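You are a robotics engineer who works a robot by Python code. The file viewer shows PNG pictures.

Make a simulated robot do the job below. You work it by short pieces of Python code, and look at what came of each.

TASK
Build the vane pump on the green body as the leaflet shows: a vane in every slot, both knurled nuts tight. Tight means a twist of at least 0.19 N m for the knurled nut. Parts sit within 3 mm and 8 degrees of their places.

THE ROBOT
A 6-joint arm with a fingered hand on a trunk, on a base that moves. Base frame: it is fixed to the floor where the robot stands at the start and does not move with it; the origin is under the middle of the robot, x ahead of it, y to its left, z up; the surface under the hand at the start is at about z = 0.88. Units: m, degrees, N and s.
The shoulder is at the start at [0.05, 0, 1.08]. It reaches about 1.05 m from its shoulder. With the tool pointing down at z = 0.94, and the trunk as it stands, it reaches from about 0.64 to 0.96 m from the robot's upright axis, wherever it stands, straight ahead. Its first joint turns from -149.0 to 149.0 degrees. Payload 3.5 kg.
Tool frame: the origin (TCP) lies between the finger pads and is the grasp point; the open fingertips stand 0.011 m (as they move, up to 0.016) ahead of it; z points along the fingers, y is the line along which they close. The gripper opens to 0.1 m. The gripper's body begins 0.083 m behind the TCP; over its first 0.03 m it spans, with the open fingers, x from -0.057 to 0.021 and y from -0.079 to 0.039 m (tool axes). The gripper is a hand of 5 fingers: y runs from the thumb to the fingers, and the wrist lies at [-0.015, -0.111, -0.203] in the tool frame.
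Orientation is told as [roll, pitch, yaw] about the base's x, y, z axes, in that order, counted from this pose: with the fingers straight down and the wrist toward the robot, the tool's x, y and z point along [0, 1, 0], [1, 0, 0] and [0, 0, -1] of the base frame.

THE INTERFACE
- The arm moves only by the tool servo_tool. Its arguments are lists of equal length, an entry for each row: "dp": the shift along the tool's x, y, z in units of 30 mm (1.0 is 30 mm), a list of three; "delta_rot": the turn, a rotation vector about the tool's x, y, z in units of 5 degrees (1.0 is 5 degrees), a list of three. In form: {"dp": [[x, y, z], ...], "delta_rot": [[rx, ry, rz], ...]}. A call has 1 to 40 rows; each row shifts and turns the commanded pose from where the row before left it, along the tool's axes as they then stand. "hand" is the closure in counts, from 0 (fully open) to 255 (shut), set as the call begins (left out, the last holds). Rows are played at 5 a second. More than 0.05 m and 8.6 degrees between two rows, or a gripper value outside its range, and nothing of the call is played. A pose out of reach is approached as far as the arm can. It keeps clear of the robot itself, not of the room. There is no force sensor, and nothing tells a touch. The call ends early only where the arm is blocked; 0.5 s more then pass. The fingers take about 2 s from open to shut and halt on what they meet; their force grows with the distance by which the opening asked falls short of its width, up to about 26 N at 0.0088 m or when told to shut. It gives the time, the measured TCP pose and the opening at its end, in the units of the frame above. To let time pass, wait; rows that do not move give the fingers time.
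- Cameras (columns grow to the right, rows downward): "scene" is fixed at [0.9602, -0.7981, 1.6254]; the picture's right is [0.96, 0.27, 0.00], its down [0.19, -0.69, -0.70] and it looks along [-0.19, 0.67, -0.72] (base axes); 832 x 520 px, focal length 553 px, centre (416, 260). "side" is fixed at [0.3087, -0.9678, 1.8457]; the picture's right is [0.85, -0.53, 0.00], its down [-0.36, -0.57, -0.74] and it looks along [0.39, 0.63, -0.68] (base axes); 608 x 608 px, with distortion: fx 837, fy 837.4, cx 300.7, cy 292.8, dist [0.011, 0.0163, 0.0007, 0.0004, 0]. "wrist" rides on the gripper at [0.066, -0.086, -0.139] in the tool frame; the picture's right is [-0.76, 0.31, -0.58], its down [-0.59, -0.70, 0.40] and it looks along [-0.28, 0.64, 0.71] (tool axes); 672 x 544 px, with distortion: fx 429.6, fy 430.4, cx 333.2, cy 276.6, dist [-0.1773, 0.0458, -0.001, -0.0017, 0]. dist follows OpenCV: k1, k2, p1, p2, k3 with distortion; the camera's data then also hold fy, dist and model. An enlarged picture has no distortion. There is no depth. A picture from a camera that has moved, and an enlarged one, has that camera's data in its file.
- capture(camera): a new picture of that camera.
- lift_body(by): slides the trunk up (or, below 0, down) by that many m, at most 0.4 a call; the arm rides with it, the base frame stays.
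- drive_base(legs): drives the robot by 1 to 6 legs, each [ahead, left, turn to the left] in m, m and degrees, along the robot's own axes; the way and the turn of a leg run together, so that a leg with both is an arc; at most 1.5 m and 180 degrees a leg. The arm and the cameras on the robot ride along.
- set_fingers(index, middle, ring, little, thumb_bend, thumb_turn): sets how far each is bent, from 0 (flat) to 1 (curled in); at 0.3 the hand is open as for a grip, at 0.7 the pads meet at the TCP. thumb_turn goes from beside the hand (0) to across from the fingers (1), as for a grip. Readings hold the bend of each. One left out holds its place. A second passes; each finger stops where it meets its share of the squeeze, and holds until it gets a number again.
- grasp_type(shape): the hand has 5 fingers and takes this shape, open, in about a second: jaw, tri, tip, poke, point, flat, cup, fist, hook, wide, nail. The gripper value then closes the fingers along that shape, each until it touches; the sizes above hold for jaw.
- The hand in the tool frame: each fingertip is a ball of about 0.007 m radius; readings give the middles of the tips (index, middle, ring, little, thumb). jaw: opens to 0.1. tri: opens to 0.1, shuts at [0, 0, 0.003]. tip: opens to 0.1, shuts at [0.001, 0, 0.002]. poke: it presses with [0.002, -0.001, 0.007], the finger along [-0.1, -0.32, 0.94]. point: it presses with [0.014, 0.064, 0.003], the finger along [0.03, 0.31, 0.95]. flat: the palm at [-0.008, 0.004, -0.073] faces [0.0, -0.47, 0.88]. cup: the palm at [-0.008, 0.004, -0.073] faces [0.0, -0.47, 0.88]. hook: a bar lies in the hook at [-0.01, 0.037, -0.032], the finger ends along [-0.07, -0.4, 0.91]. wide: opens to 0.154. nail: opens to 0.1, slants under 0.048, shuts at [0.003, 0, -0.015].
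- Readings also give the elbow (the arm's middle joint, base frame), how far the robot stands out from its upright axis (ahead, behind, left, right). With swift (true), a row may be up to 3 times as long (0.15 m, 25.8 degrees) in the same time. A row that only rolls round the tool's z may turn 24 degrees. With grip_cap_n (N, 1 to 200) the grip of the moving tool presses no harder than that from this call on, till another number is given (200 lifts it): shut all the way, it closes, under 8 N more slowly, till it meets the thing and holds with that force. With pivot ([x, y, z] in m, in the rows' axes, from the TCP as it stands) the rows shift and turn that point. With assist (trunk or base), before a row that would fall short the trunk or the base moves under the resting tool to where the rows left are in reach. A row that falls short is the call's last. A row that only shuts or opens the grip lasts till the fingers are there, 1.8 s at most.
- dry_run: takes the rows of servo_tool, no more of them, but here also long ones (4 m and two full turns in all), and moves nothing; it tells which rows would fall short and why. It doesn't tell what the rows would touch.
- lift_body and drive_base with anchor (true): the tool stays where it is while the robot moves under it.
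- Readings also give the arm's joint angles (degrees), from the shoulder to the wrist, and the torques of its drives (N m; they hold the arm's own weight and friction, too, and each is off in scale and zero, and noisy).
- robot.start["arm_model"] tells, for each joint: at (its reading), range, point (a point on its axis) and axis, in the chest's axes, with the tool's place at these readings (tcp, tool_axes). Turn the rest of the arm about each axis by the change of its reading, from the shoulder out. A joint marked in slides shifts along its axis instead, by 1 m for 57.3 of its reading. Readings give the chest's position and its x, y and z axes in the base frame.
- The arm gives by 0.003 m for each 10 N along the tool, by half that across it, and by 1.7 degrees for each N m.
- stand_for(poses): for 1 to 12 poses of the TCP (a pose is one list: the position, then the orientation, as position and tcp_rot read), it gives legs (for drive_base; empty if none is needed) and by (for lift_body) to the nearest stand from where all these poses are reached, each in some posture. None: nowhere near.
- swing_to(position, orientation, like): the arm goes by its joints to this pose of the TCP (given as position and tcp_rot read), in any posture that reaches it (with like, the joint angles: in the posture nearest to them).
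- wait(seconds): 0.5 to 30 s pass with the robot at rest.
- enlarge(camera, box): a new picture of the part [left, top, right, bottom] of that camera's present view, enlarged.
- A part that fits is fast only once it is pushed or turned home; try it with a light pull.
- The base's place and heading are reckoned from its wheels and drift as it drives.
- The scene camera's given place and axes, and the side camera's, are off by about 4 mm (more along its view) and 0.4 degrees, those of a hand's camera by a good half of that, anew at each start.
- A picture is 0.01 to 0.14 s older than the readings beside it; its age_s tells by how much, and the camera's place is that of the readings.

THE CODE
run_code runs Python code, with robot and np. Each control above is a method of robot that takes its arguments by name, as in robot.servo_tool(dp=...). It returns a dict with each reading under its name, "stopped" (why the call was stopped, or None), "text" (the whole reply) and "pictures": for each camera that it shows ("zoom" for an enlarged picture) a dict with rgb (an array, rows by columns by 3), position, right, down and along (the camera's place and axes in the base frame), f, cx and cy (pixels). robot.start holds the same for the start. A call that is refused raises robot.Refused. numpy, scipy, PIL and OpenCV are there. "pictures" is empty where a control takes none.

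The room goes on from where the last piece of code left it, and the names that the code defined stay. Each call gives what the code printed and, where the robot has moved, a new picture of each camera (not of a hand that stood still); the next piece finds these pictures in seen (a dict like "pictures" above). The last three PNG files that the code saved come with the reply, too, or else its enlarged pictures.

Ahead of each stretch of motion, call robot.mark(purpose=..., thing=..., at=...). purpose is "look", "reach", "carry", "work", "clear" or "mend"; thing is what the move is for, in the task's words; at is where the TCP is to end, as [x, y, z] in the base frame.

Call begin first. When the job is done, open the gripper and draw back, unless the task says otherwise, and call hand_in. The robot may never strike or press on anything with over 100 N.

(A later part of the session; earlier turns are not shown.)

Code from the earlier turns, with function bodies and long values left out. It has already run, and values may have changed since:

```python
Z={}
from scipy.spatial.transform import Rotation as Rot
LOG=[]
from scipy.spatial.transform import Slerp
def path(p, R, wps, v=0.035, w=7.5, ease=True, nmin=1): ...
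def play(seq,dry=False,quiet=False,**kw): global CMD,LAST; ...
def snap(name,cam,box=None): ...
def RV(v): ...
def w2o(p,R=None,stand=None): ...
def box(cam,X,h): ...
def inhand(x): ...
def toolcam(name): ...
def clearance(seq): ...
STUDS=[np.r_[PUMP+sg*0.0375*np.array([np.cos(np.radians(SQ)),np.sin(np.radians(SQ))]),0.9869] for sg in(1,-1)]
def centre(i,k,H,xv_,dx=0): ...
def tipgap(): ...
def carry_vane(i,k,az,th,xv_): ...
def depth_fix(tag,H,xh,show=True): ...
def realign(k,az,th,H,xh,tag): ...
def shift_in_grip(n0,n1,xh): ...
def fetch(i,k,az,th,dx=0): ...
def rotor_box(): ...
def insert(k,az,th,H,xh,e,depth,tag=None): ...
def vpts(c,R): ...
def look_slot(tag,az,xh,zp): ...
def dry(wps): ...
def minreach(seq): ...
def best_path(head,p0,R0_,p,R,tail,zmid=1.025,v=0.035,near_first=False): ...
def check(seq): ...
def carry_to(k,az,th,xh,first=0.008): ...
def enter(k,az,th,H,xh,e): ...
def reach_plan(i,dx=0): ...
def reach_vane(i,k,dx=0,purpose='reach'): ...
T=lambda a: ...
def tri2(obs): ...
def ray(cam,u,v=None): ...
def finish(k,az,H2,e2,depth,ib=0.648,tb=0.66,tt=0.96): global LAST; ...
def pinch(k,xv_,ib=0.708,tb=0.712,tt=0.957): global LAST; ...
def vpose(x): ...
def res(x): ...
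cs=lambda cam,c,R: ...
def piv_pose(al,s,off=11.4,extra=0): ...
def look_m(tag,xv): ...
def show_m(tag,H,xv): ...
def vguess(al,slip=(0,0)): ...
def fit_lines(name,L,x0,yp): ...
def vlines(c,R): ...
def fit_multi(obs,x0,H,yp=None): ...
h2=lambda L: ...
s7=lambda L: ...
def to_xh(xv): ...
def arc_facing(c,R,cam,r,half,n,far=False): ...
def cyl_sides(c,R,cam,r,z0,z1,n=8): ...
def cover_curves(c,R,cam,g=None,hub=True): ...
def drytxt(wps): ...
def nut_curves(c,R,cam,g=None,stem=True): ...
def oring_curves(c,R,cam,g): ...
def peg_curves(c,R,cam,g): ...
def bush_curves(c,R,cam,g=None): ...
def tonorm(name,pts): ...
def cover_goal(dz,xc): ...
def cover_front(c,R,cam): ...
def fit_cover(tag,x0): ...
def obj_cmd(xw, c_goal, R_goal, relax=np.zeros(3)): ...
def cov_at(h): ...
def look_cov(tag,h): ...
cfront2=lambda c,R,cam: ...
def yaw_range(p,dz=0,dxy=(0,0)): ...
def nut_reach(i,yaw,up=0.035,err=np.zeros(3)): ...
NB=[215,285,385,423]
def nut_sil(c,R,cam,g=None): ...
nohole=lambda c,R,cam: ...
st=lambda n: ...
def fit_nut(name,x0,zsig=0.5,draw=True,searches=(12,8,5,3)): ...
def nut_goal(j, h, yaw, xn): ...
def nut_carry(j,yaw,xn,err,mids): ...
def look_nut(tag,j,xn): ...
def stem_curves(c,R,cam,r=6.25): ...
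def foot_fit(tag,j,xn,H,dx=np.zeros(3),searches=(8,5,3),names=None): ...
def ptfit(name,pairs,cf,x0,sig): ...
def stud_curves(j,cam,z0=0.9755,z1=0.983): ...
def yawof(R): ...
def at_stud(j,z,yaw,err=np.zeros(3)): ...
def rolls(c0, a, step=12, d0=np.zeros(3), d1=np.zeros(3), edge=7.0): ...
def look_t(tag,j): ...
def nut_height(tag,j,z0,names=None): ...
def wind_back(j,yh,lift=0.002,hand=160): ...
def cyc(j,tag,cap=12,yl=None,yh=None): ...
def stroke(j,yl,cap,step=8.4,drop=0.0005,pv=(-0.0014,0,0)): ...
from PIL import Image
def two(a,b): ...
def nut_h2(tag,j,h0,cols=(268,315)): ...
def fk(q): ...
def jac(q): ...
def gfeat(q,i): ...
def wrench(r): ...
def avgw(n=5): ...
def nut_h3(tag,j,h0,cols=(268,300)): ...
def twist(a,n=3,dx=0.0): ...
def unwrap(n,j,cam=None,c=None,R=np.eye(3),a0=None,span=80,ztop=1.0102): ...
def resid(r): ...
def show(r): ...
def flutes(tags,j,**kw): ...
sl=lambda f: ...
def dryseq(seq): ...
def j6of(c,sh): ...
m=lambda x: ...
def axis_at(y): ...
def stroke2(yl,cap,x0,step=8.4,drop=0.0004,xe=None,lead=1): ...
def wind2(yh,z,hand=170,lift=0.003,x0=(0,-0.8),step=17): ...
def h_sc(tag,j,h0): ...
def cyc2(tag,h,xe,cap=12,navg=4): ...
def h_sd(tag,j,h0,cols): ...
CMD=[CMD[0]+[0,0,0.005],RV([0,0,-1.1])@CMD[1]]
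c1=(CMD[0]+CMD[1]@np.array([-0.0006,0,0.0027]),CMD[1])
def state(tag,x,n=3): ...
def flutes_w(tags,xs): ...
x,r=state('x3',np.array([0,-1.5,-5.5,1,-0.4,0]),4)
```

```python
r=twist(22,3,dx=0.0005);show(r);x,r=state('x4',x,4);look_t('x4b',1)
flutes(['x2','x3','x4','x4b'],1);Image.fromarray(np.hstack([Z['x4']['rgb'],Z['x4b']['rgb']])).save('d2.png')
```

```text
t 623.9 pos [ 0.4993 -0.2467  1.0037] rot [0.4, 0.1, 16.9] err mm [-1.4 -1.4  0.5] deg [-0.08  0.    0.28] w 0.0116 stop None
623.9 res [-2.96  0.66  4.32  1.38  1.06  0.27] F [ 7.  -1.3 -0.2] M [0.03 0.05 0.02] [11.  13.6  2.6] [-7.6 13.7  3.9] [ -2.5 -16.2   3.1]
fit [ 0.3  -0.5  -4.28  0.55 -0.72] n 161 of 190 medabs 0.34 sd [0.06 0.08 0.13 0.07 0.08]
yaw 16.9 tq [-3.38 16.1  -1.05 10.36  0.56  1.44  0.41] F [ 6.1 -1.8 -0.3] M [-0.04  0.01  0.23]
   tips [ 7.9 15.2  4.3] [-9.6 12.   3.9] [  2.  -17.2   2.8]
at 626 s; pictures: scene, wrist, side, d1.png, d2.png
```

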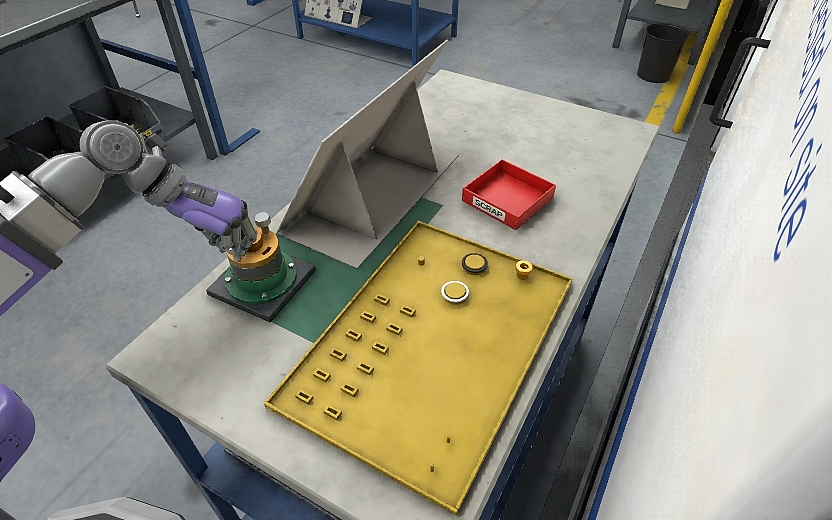

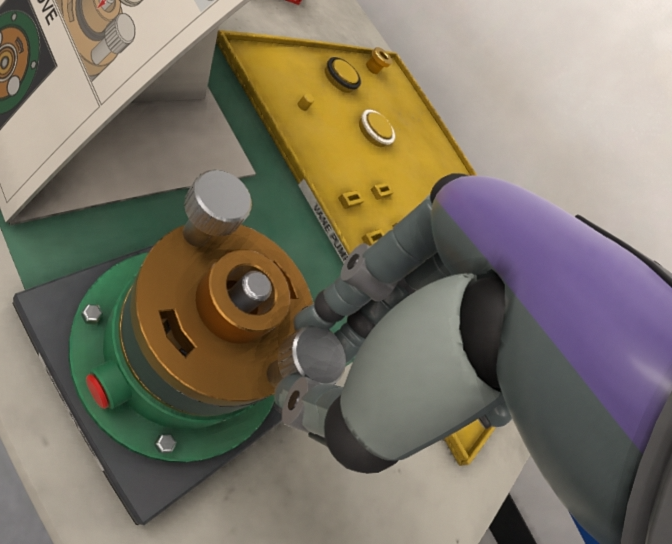

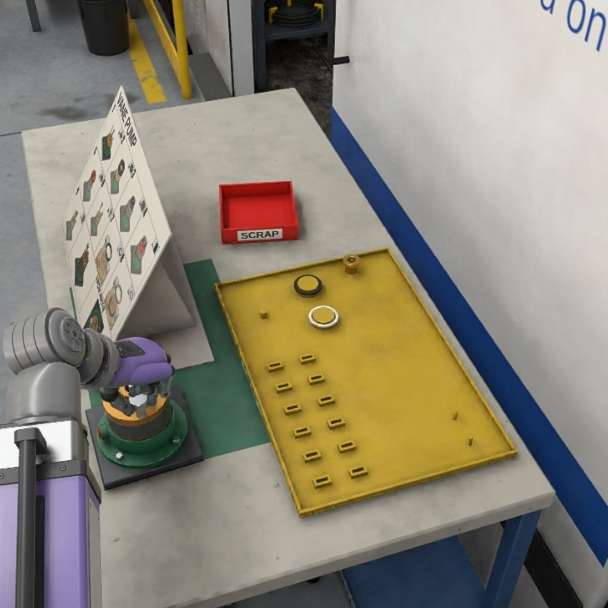

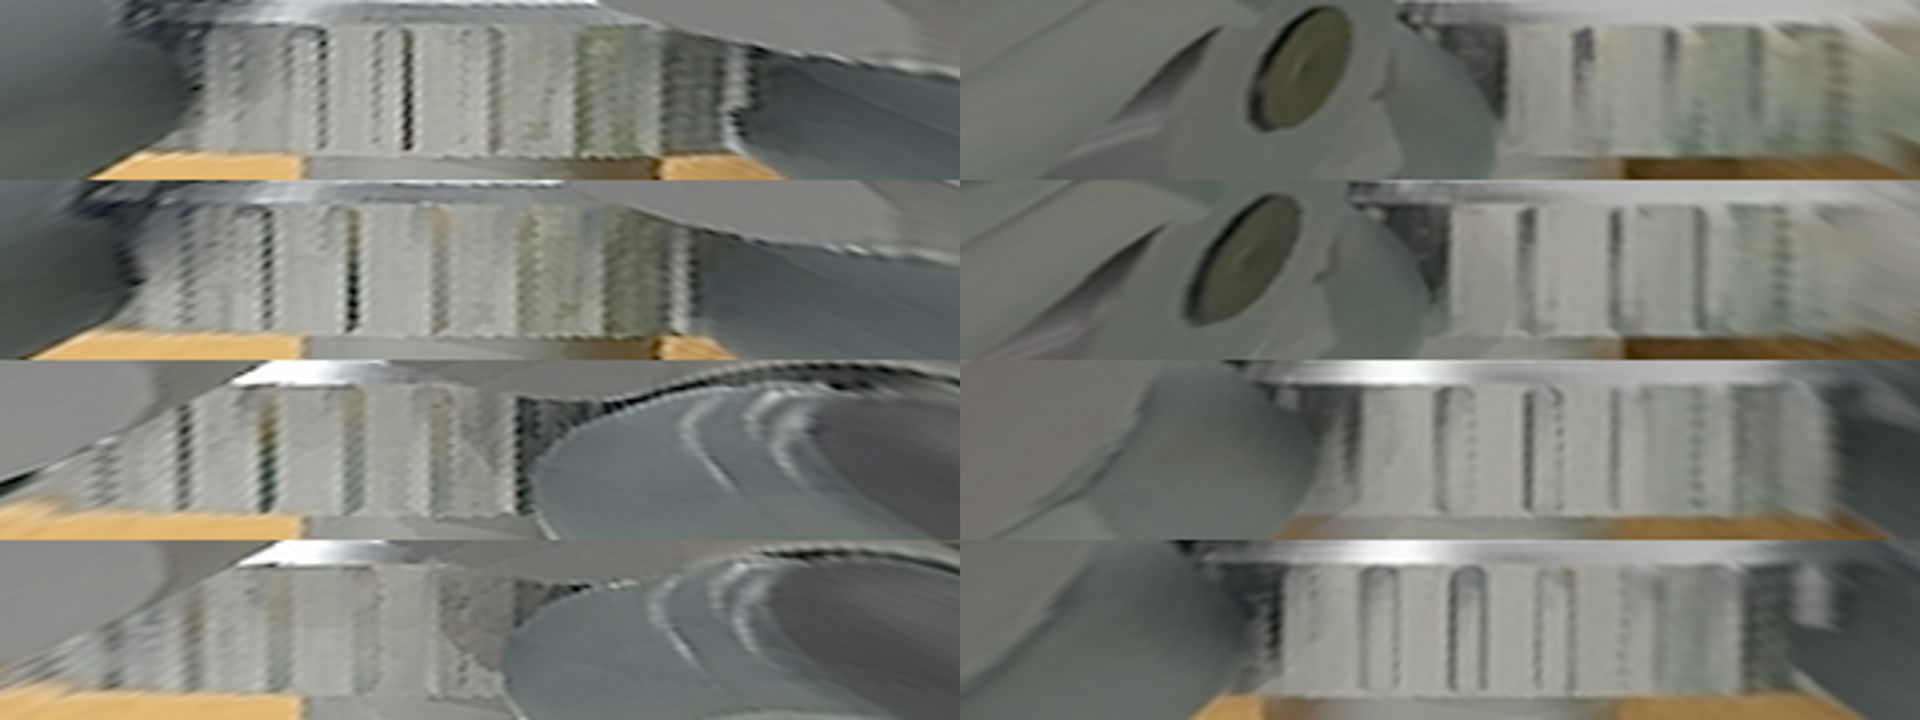

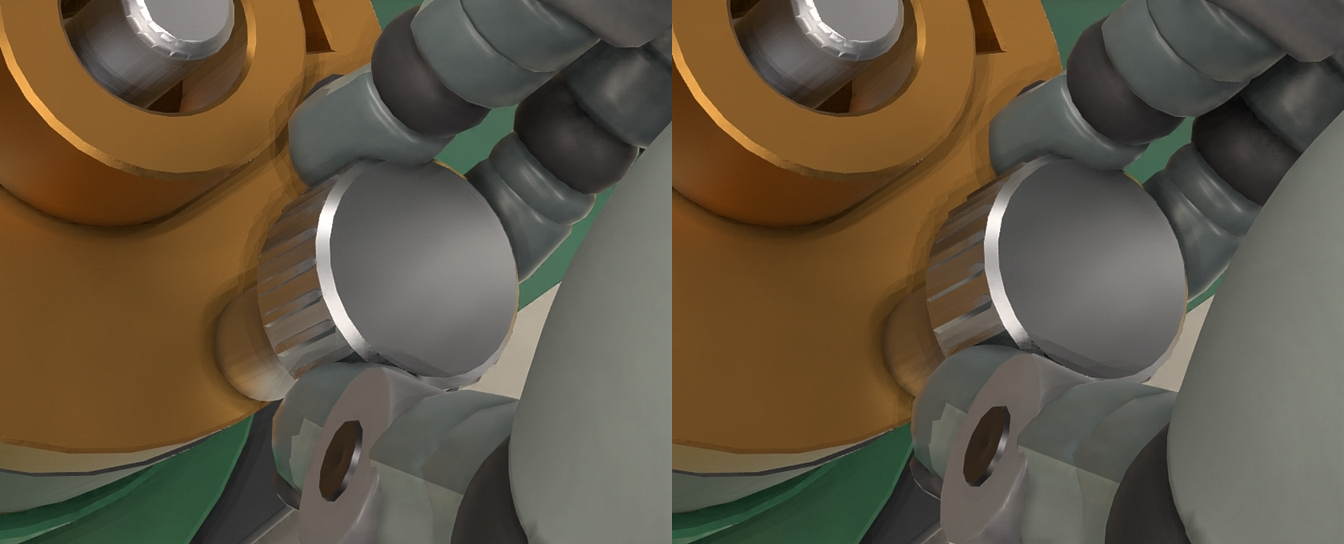

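```python
r=avgw(3);show(r);look_t('x4c',1)
r=twist(18,3,dx=0.0);show(r);look_t('x5a',1)
for k in range(3): r=avgw(2);show(r)
x,r=state('x5',x,2)
flutes(['x4b','x4c','x5a','x5'],1);Image.fromarray(np.hstack([Z['x5a']['rgb'],Z['x5']['rgb']])).save('d2.png')
```

```text
yaw 16.5 tq [-4.64 15.84 -0.98 14.31  0.98  2.33  0.41] F [10.2 -0.1  0.5] M [-0.04 -0.01  0.07]
627.4 res [-4.59  0.02  7.27  1.51  1.68  0.39] F [10.2 -0.1  0.5] M [-0.04 -0.01  0.07] [12.2 14.   4.1] [-9.9 10.1  3.1] [  2.7 -15.3   2.2]
t 628.5 pos [ 0.5014 -0.2479  1.0042] rot [0.6, 0.1, -1.3] err mm [ 0.7 -2.6  1. ] deg [ 0.17 -0.12  0.07] w 0.0112 stop None
628.5 res [-4.92 -0.24  5.15  1.51  1.29  0.33] F [ 7.8 -4.7  0.7] M [-0.08  0.05  0.1 ] [ 4.2 14.9  4.1] [-7.9 12.1  3.9] [ -2.  -16.7   3.6]
yaw -1.7 tq [-4.42 16.08 -1.2  19.93  0.8   3.62  0.44] F [15.   0.1  1.4] M [-0.02  0.01 -0.1 ]
629.5 res [-4.37  0.02 13.3   1.49  3.17  0.42] F [15.   0.1  1.4] M [-0.02  0.01 -0.1 ] [ 8.8 15.8  4.8] [-13.    3.5   1. ] [ -2.2 -15.    2.5]
yaw -1.7 tq [-3.64 15.52 -1.14 16.2   0.5   2.89  0.22] F [11.2  0.   1.9] M [-0.05  0.03 -0.23]
630.5 res [-3.59 -0.54  9.57  1.19  2.43  0.2 ] F [11.2  0.   1.9] M [-0.05  0.03 -0.23] [ 8.8 15.8  4.8] [-13.    3.5   1. ] [ -2.2 -15.    2.5]
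yaw -1.7 tq [-3.31 15.84 -1.45 17.93  0.31  3.14  0.3 ] F [12.4  1.2  1.4] M [-0.03 -0.02 -0.15]
631.5 res [-3.26 -0.22 11.31  1.    2.69  0.28] F [12.4  1.2  1.4] M [-0.03 -0.02 -0.15] [10.1 15.7  3.6] [-13.    3.5   1. ] [ -2.2 -15.    2.5]
fit [ 0.97  0.06 -4.78  0.73 -1.86] n 78 of 190 medabs 1.06 sd [0.12 0.14 0.25 0.1  0.16]
yaw -1.8 tq [-4.64 17.24 -1.39 25.37  0.74  4.95  0.63] F [19.9  2.2  0. ] M [-0.02  0.04 -0.15]
   tips [ 9.8 18.2  4.3] [-10.5   0.7  -1.2] [ -0.8 -13.1   1.8]
at 633 s; pictures: scene, wrist, side, d1.png, d2.png
```

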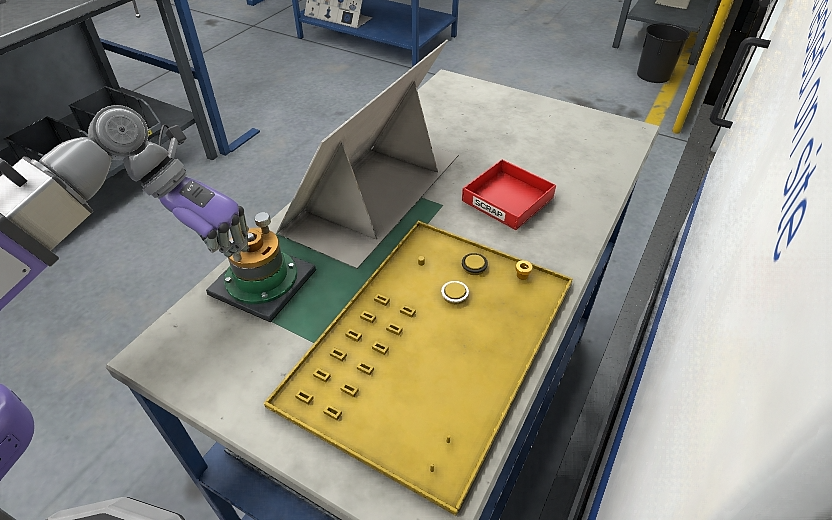

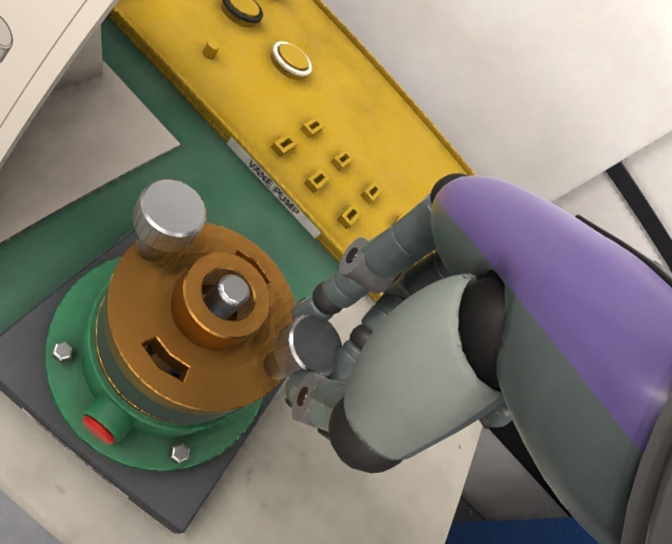

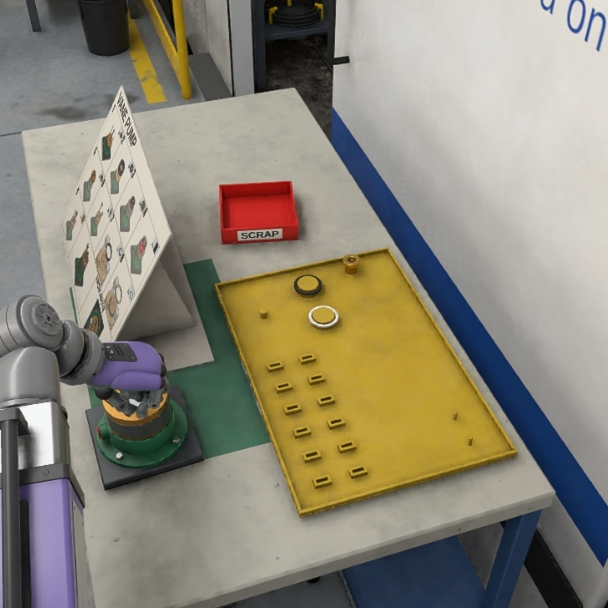

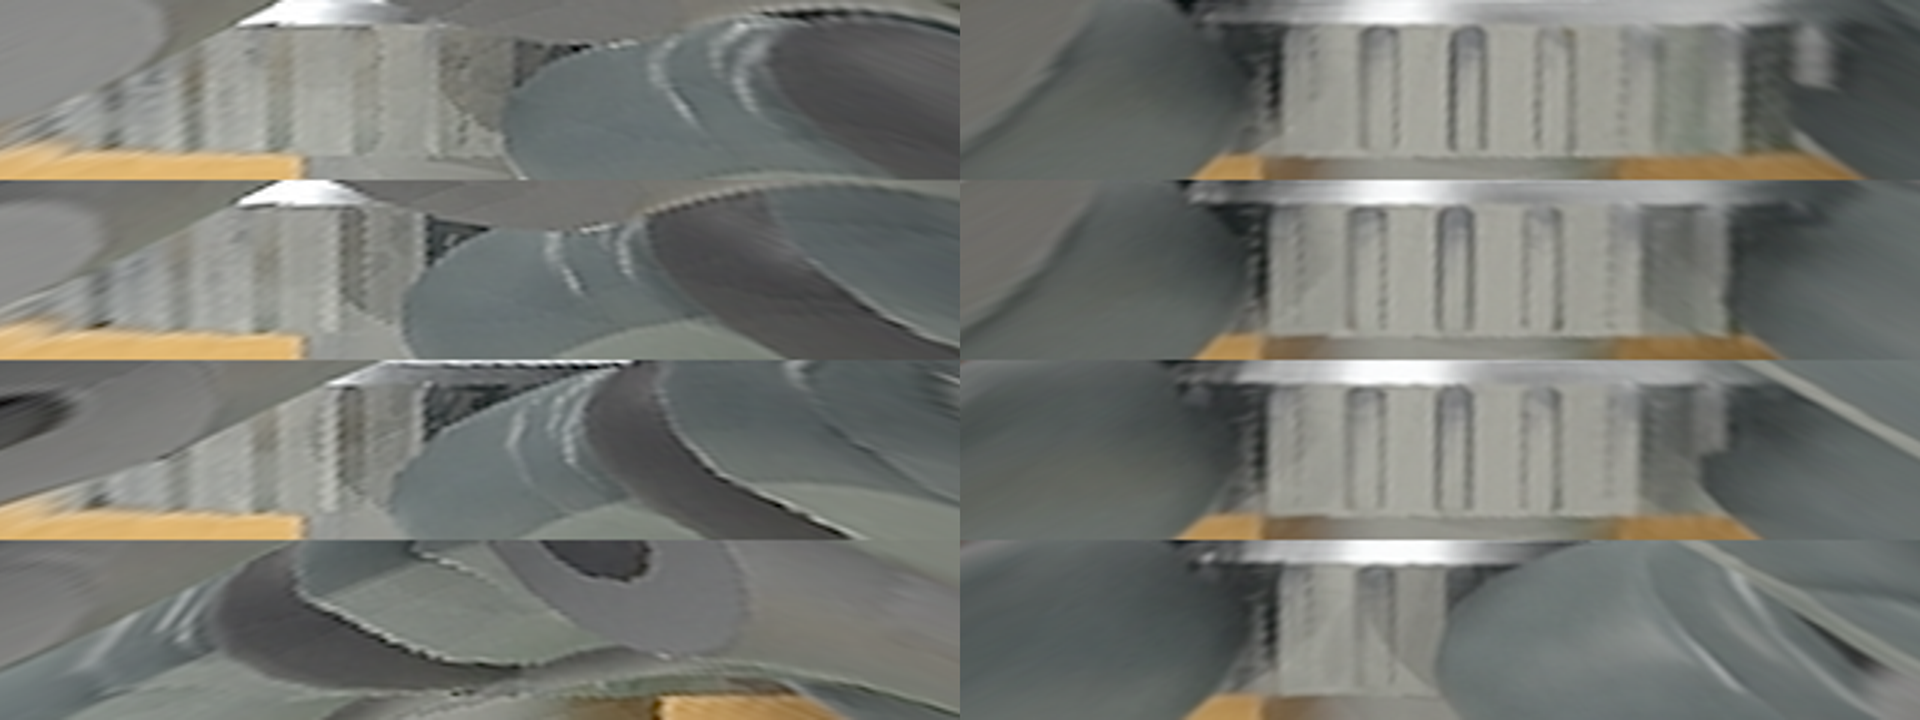

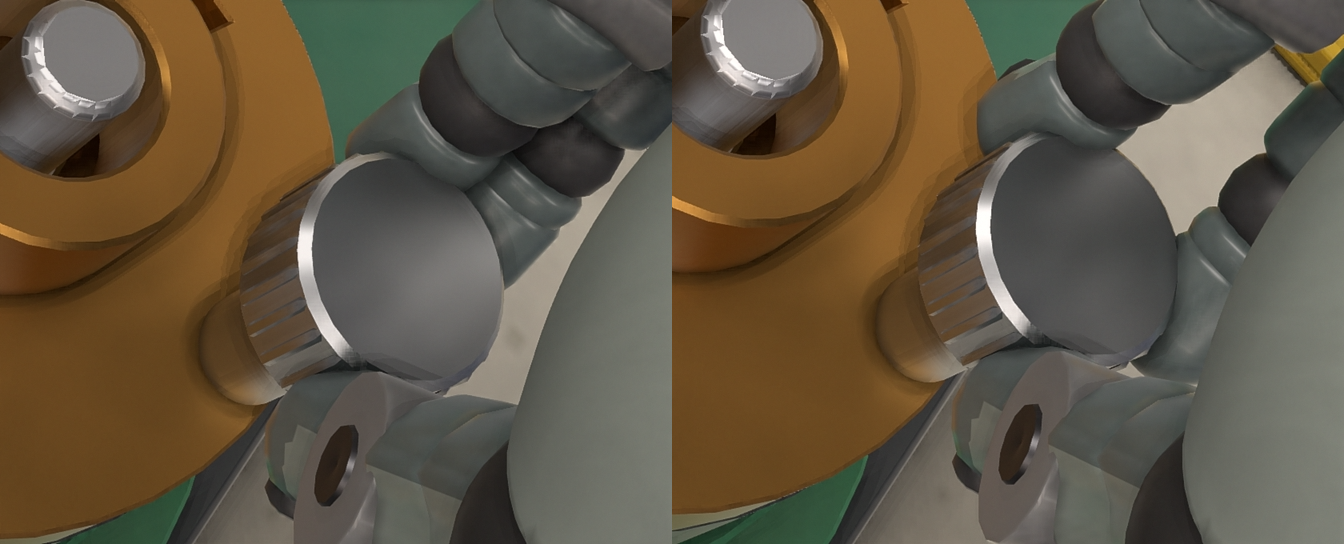

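```python
robot.mark(purpose='work',thing='second knurled nut',at=[float(v) for v in np.r_[STUDS[1][:2],1.006]])
z=CMD[0][2];c1=(CMD[0]+CMD[1]@[-0.003,0,0],CMD[1]);r=play([c1,c1,c1],hand=170,quiet=True)
r=wind2(44,z+0.0003,x0=(-0.3,-0.8),lift=0.002);show(r);x,r=state('y0',np.array([-0.3,-0.8,-4.3,1,-0.4,0]),3)
flutes(['x4b','x4c','x5a','y0'],1);Image.fromarray(Z['y0']['rgb']).save('d2.png')
```

```text
635.1 res [ 0.39 -1.2  -0.15  0.06  0.06 -0.01] F [-0.   0.8  2. ] M [-0.05  0.05 -0.04] [ 9.1 23.9  4.4] [-9.2 23.5  3. ] [ -0.7 -24.5   3.5]
fit [-0.41 -0.65 -3.27  1.01 -0.47] n 184 of 190 medabs 0.35 sd [0.05 0.07 0.12 0.06 0.08]
yaw 43.5 tq [ 0.08 13.75 -1.26  7.4  -0.11  0.84 -0.  ] F [0.1 1.2 3.2] M [-0.05  0.02 -0.04]
   tips [ 9.1 23.9  4.4] [-9.2 23.5  3. ] [ -0.7 -24.5   3.5]
at 637 s; pictures: scene, wrist, side, d1.png, d2.png
```

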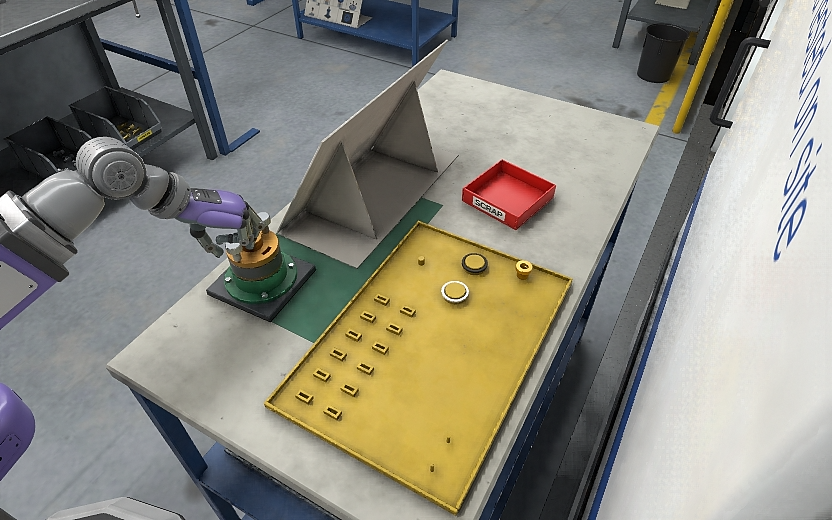

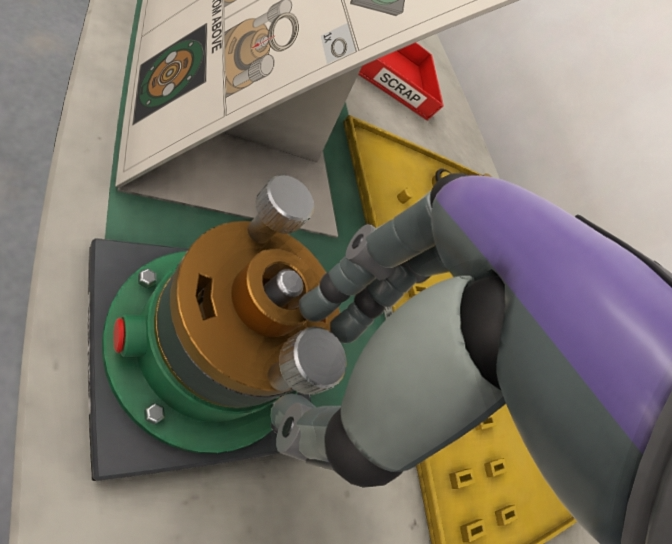

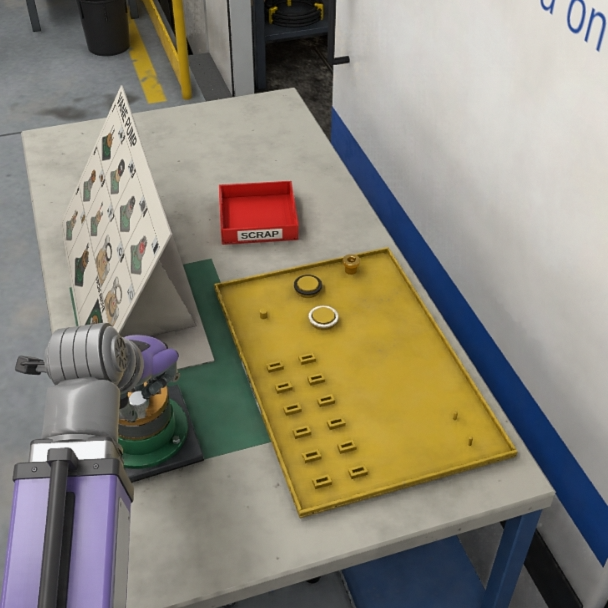

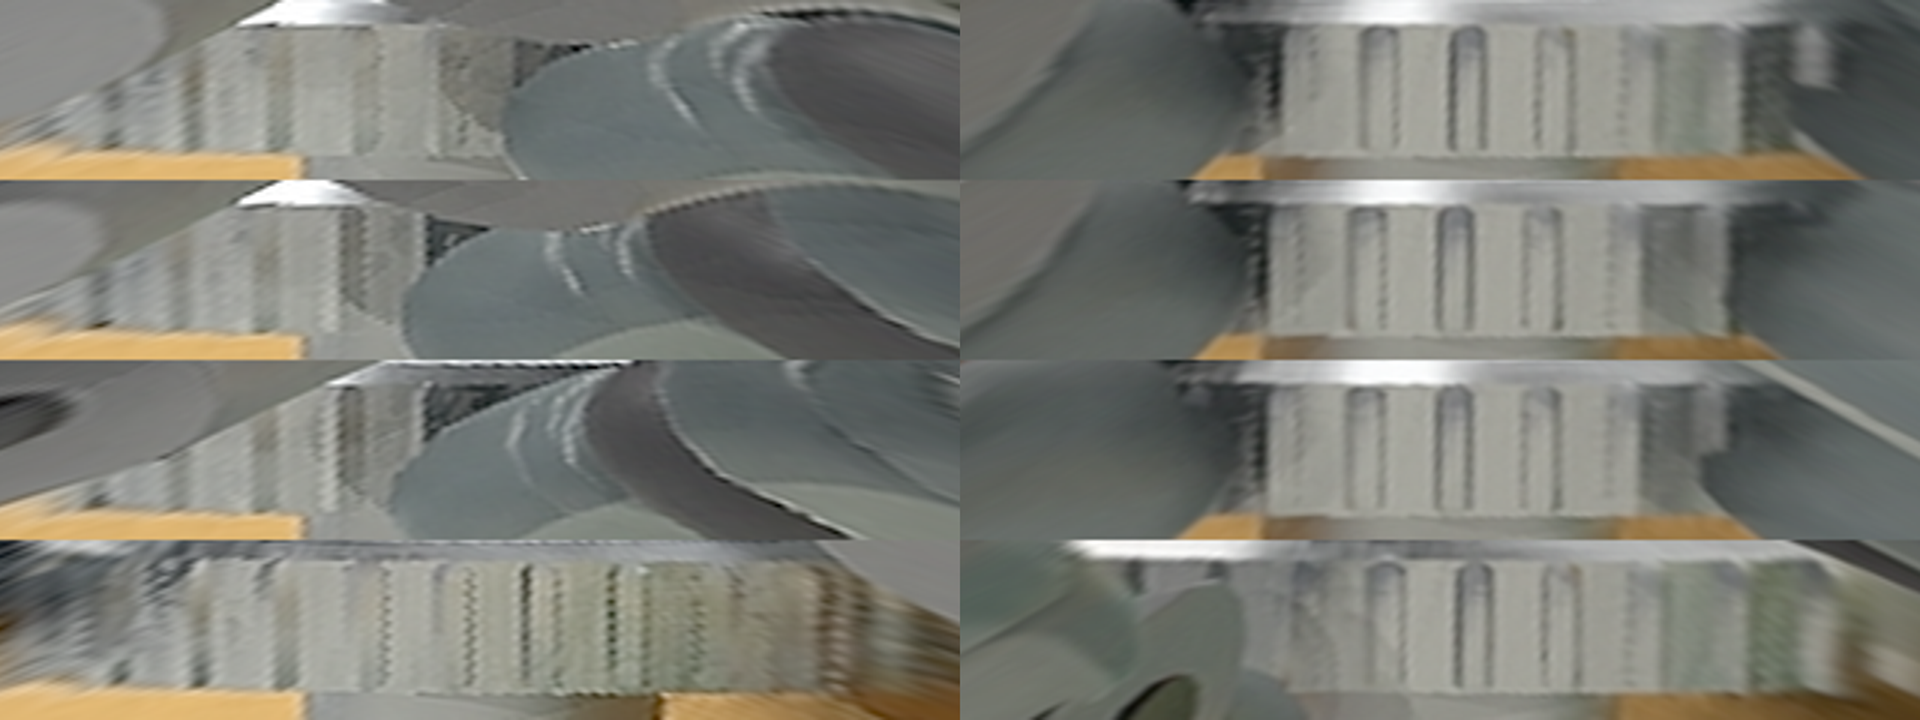

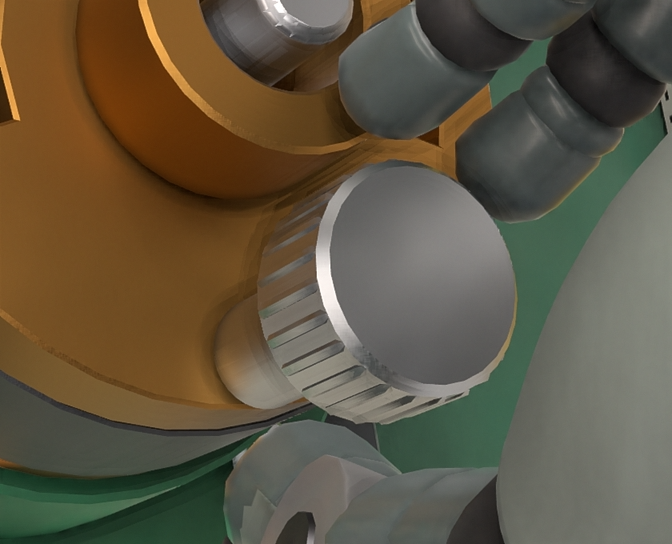

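```python
def final_twist(j,tag,steps,dz=0.001,goal=0.36):
    c1=(CMD[0]+CMD[1]@[0,0,dz],CMD[1]);r=play([c1]*4,hand=255,grip_cap_n=200,quiet=True);show(r);tags=[];X=STUDS[j]+[0,0,0.005]
    for k,(a,dx) in enumerate(steps):
        r=twist_q(a,2,dx);show(r);t='%s%d'%(tag,k);snap(t+'sd','side',box('side',X,51));snap(t+'sc','scene',box('scene',X,70));tags.append(t)
        r2=robot.wait(seconds=0.5);show(r2);f=np.array(r2['fingertips'])*1e3;M=(wrench(r)[0][5]+wrench(r2)[0][5])/2
        if M>goal or f[1][1]<7.5 or f[0][1]<8.5 or f[4][0]<-9: print('stop at step',k);break
    r=play([tuple(CMD)]*3,hand=170,quiet=True);show(r);look_t(tag+'e',j);return tags+[tag+'e']
def twist_q(a,n,dx):
    seq=[(CMD[0]+CMD[1]@np.array([dx*1e-3,0,0])*(k+1)/n,CMD[1]@RV([0,0,a*(k+1)/n])) for k in range(n)];return play(seq,quiet=True)
check([(CMD[0],CMD[1]@RV([0,0,a])) for a in(10,20,30,40,50,60)])
tags=final_twist(1,'y1_',[(16,1.0),(12,0.8),(12,0.8),(10,0.6),(10,0.4)])
flutes(['y0']+tags,1)
```

```text
637.9 res [ 0.12 -1.23  0.68 -0.1   0.41 -0.01] F [0.  1.9 1.8] M [-0.13  0.03 -0.06] [ 8.9 14.1  3.8] [-8.9 15.   3.3] [  0.  -16.4   2.3]
638.8 res [ 1.43 -1.49  1.17 -0.27  0.21  0.04] F [-0.5  3.1  2.9] M [-0.02  0.05  0.01] [ 9.  12.8  4. ] [-11.4  15.6   2.8] [ -5.2 -15.2   2. ]
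639.3 res [ 0.34 -0.36  1.74 -0.37  0.44 -0.02] F [0.1 2.6 0.5] M [-0.05 -0.01 -0.06] [ 9.9 13.6  2.1] [-11.4  15.6   2.8] [ -5.2 -15.2   2. ]
640.1 res [ 0.5  -1.4  -1.48 -0.56 -0.66  0.19] F [-1.9  0.4  1.5] M [-0.04 -0.09  0.39] [ 7.6 13.1  3.5] [-10.9  15.9   3.2] [ -3.5 -15.1   2.4]
640.6 res [ 2.24 -1.91 -2.15 -0.43 -0.53  0.1 ] F [-2.7  1.7  3.3] M [-0.02  0.07  0.19] [ 7.6 13.1  3.5] [-10.9  15.9   3.2] [ -1.7 -15.3   1.2]
641.3 res [ 0.04 -3.23 -4.3   0.22 -1.34  0.09] F [-2.9 -1.8  4.7] M [-0.02 -0.07  0.38] [ 7.6 13.1  3.5] [-11.3  16.7   2.5] [ -3.1 -14.7   2.8]
641.8 res [-0.5  -3.05 -4.71  0.28 -1.29  0.1 ] F [-3.  -2.6  4.2] M [-0.05 -0.04  0.35] [ 7.6 13.1  3.5] [-11.3  16.7   2.5] [ -1.8 -15.3   2.2]
stop at step 2
643.5 res [ 0.01 -1.36 -0.29  0.06 -0.1  -0.02] F [0.1 0.5 2.1] M [-0.02 -0.02  0.01] [ 7.4 23.7  2.3] [-9.  23.7  3.3] [  0.1 -24.9   2.6]
at 643 s; pictures: scene, wrist, side, d1.png
```

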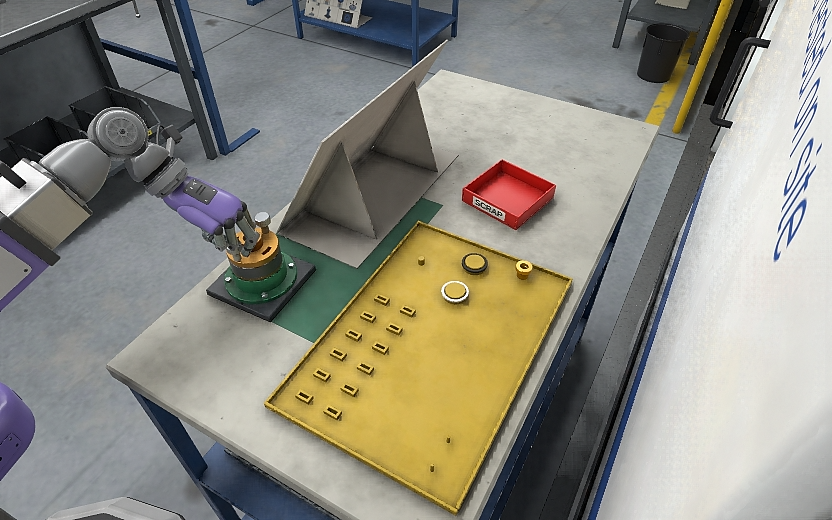

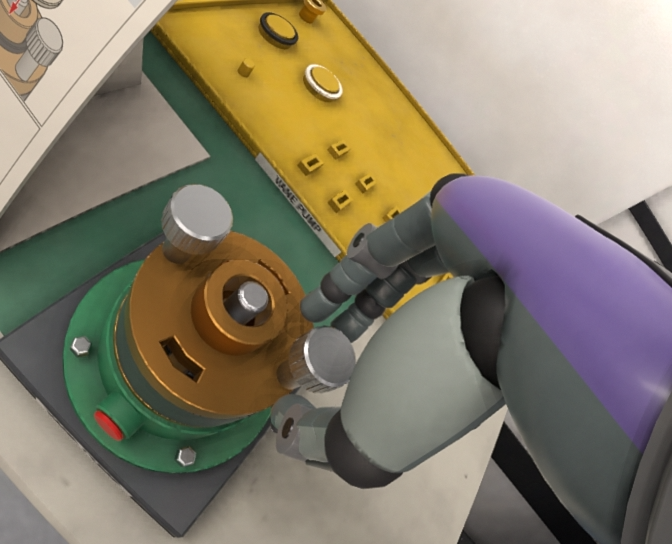

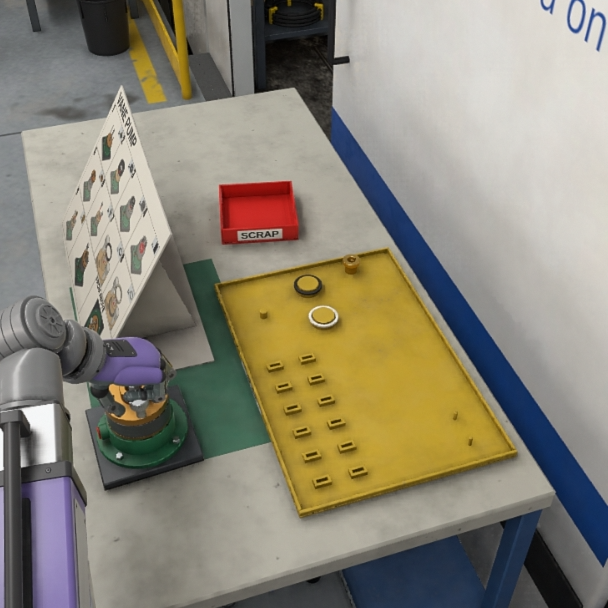

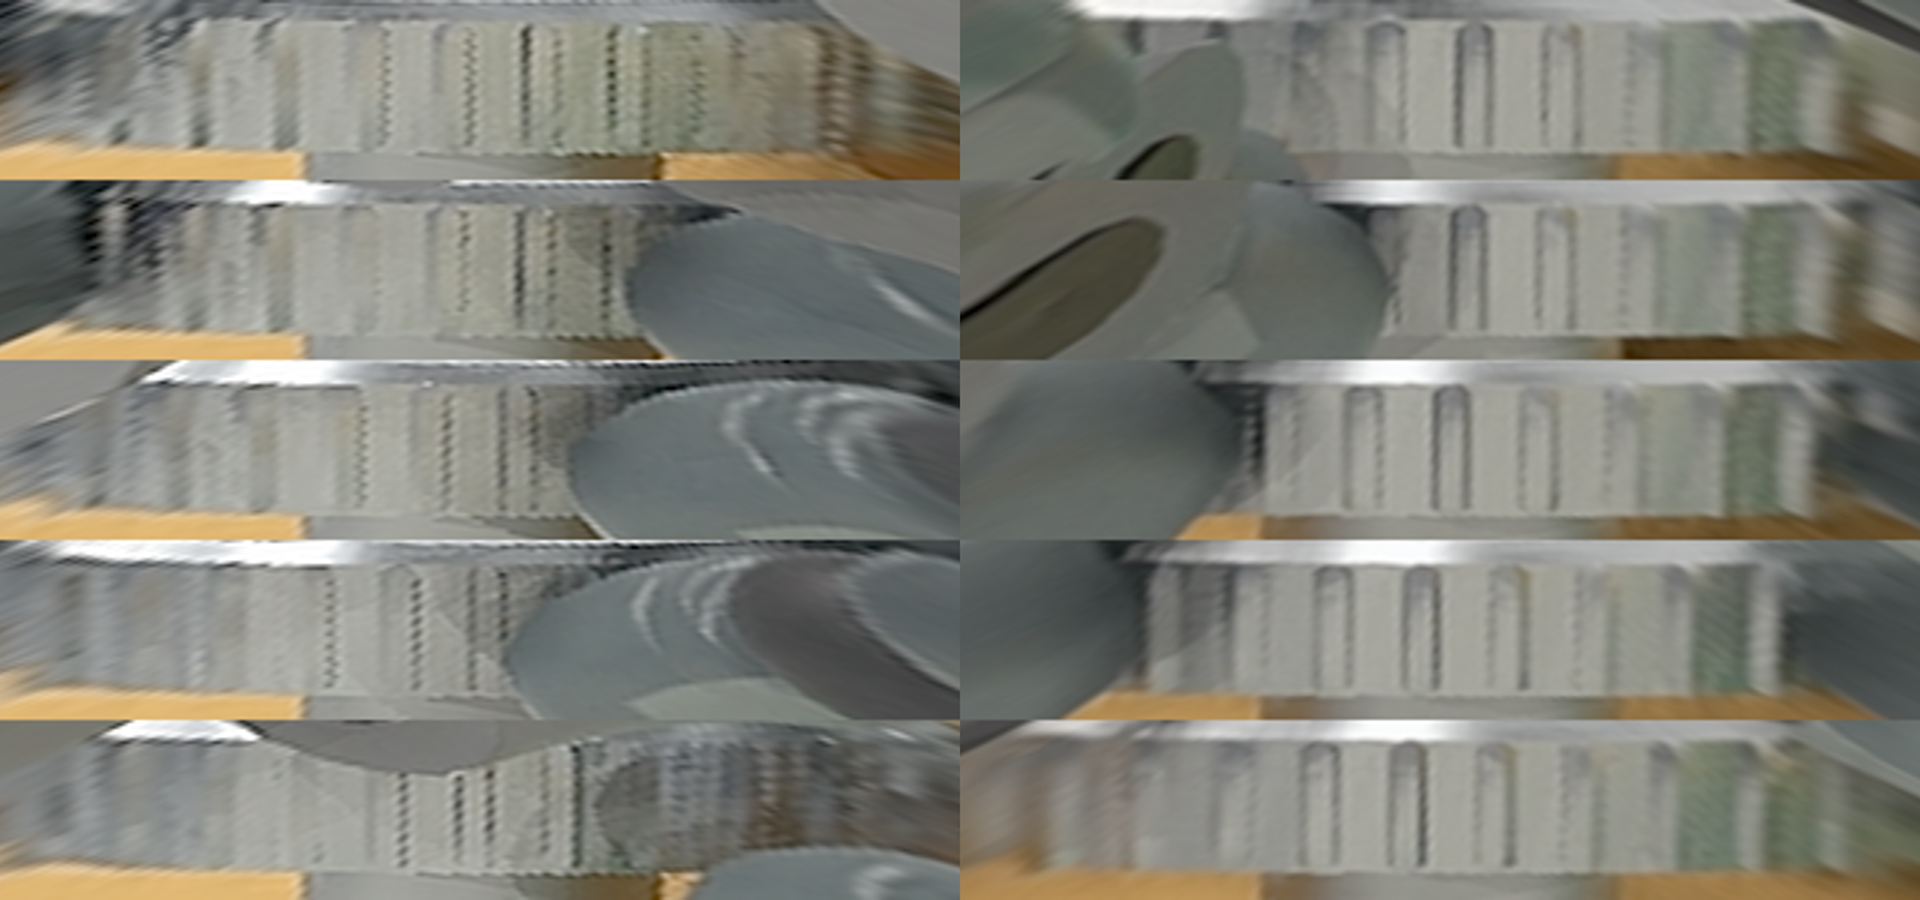

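```python
dS=w2o(STUDS[0])-w2o(STUDS[1]);R44=CMD[1]@RV([0,0,-(44-yawof(CMD[1]))]);z=CMD[0][2]-0.0005
g=np.r_[axis_at(44)+dS[:2]-(R44@np.array([-0.3,-0.8,0])*1e-3)[:2],z];sl=lambda f:Slerp([0,1],Rot.from_matrix([CMD[1],R44]))([f]).as_matrix()[0]
up=np.array([0,0,1.])
wps=[(CMD[0]+up*0.016,sl(.05)),(CMD[0]+dS*0.12+up*0.027,sl(.25)),(g-dS*0.12+up*0.027,sl(.85)),(g+up*0.016,R44),(g,R44)]
seq=path(CMD[0],CMD[1],wps,v=0.016);seq+=[seq[-1]];check(seq);print(len(seq),clearance(seq));assert clearance(seq)[0]>0.012
robot.mark(purpose='reach',thing='first knurled nut',at=[float(v) for v in np.r_[STUDS[0][:2],1.006]])
r=play(seq,hand=155);look_t('z0',0);x=fit_nut('z0',np.array([-0.3,-0.8,-4,1,-0.4,0]),zsig=1.0);rb=avgw(2)
```

```text
11 (np.float64(0.01981673479524488), (9, 5))
t 645.8 pos [ 0.5139 -0.171   1.0023] rot [0.6, -0.1, 43.3] err mm [-1.7  1.3  0.3] deg [ 0.07  0.14 -0.42] w 0.0397 stop None
fit [-0.57 -2.04 -5.72 -1.07 -1.83] n 117 of 190 medabs 0.84 sd [0.11 0.15 0.26 0.09 0.09]
yaw 43.3 tq [-0.08 14.82 -0.49  6.48 -0.08  0.7   0.01] F [0.4 1.1 3.6] M [-0.01  0.01 -0.01]
at 647 s; pictures: scene, wrist, side, ov.png
```

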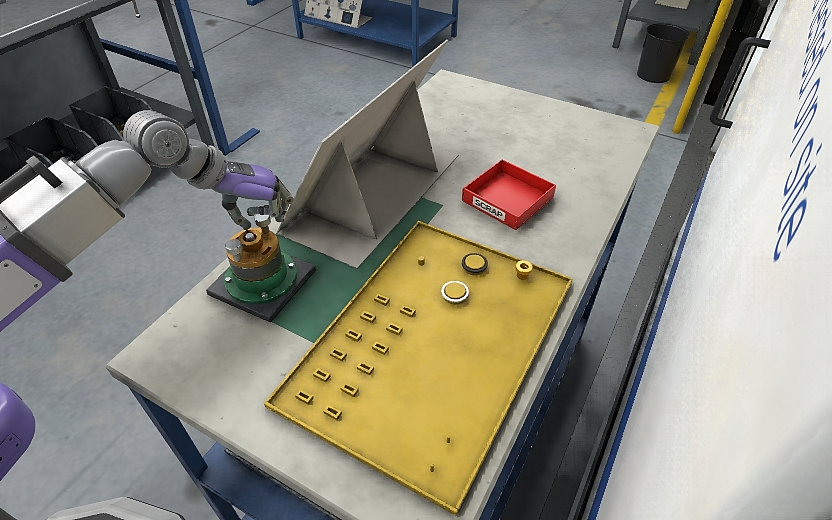

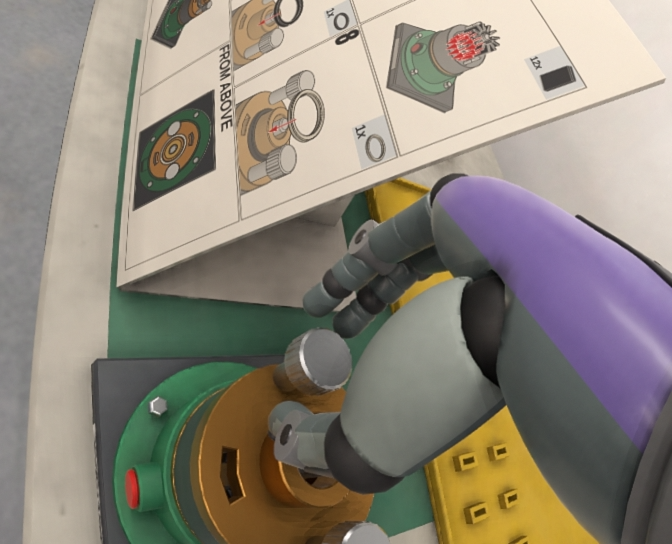

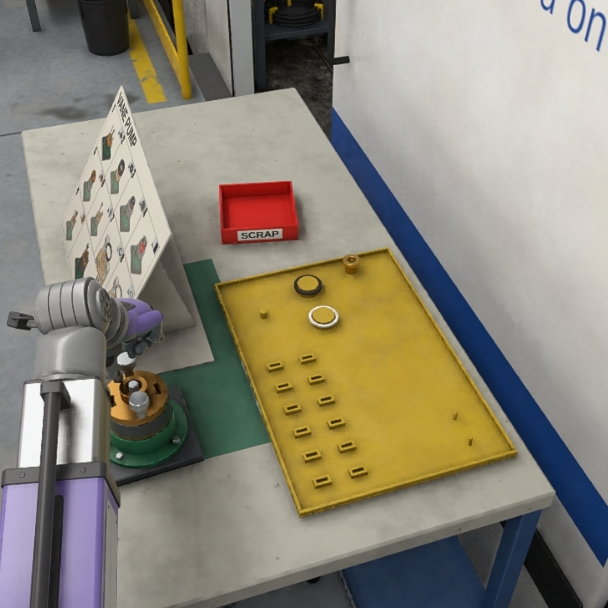

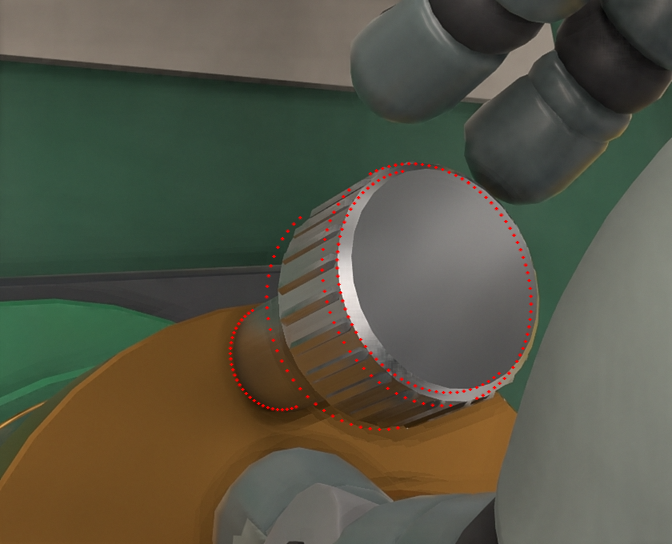

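```python
x=fit_nut('z0',np.array([-2.1,-0.8,-5,1,-0.4,0]),zsig=1.0,searches=(6,4,3))
assert abs(x[0]+2)<1.2 and abs(x[3]-0.8)<1.2
robot.mark(purpose='work',thing='first knurled nut',at=[float(v) for v in np.r_[STUDS[0][:2],1.006]])
d=(x[:3]-np.array([-0.3,-0.7,-4.4]))*1e-3;c1=(CMD[0]+CMD[1]@d,CMD[1]);r=play([c1,c1],hand=170,quiet=True)
snap('z1','wrist',NB);x=fit_nut('z1',np.array([-0.3,-0.7,-4.4,1,-0.4,0]),zsig=1.0,searches=(8,5,3))
check([(CMD[0],CMD[1]@RV([0,0,a])) for a in(10,20,30,40,50,60)])
```

```text
fit [-1.96 -0.71 -5.19  1.06 -0.63] n 177 of 190 medabs 0.45 sd [0.06 0.08 0.13 0.1  0.1 ]
fit [ 0.33 -0.71 -4.2   0.68 -0.63] n 169 of 190 medabs 0.34 sd [0.05 0.07 0.12 0.07 0.09]
at 649 s; pictures: scene, wrist, side, ov.png
```

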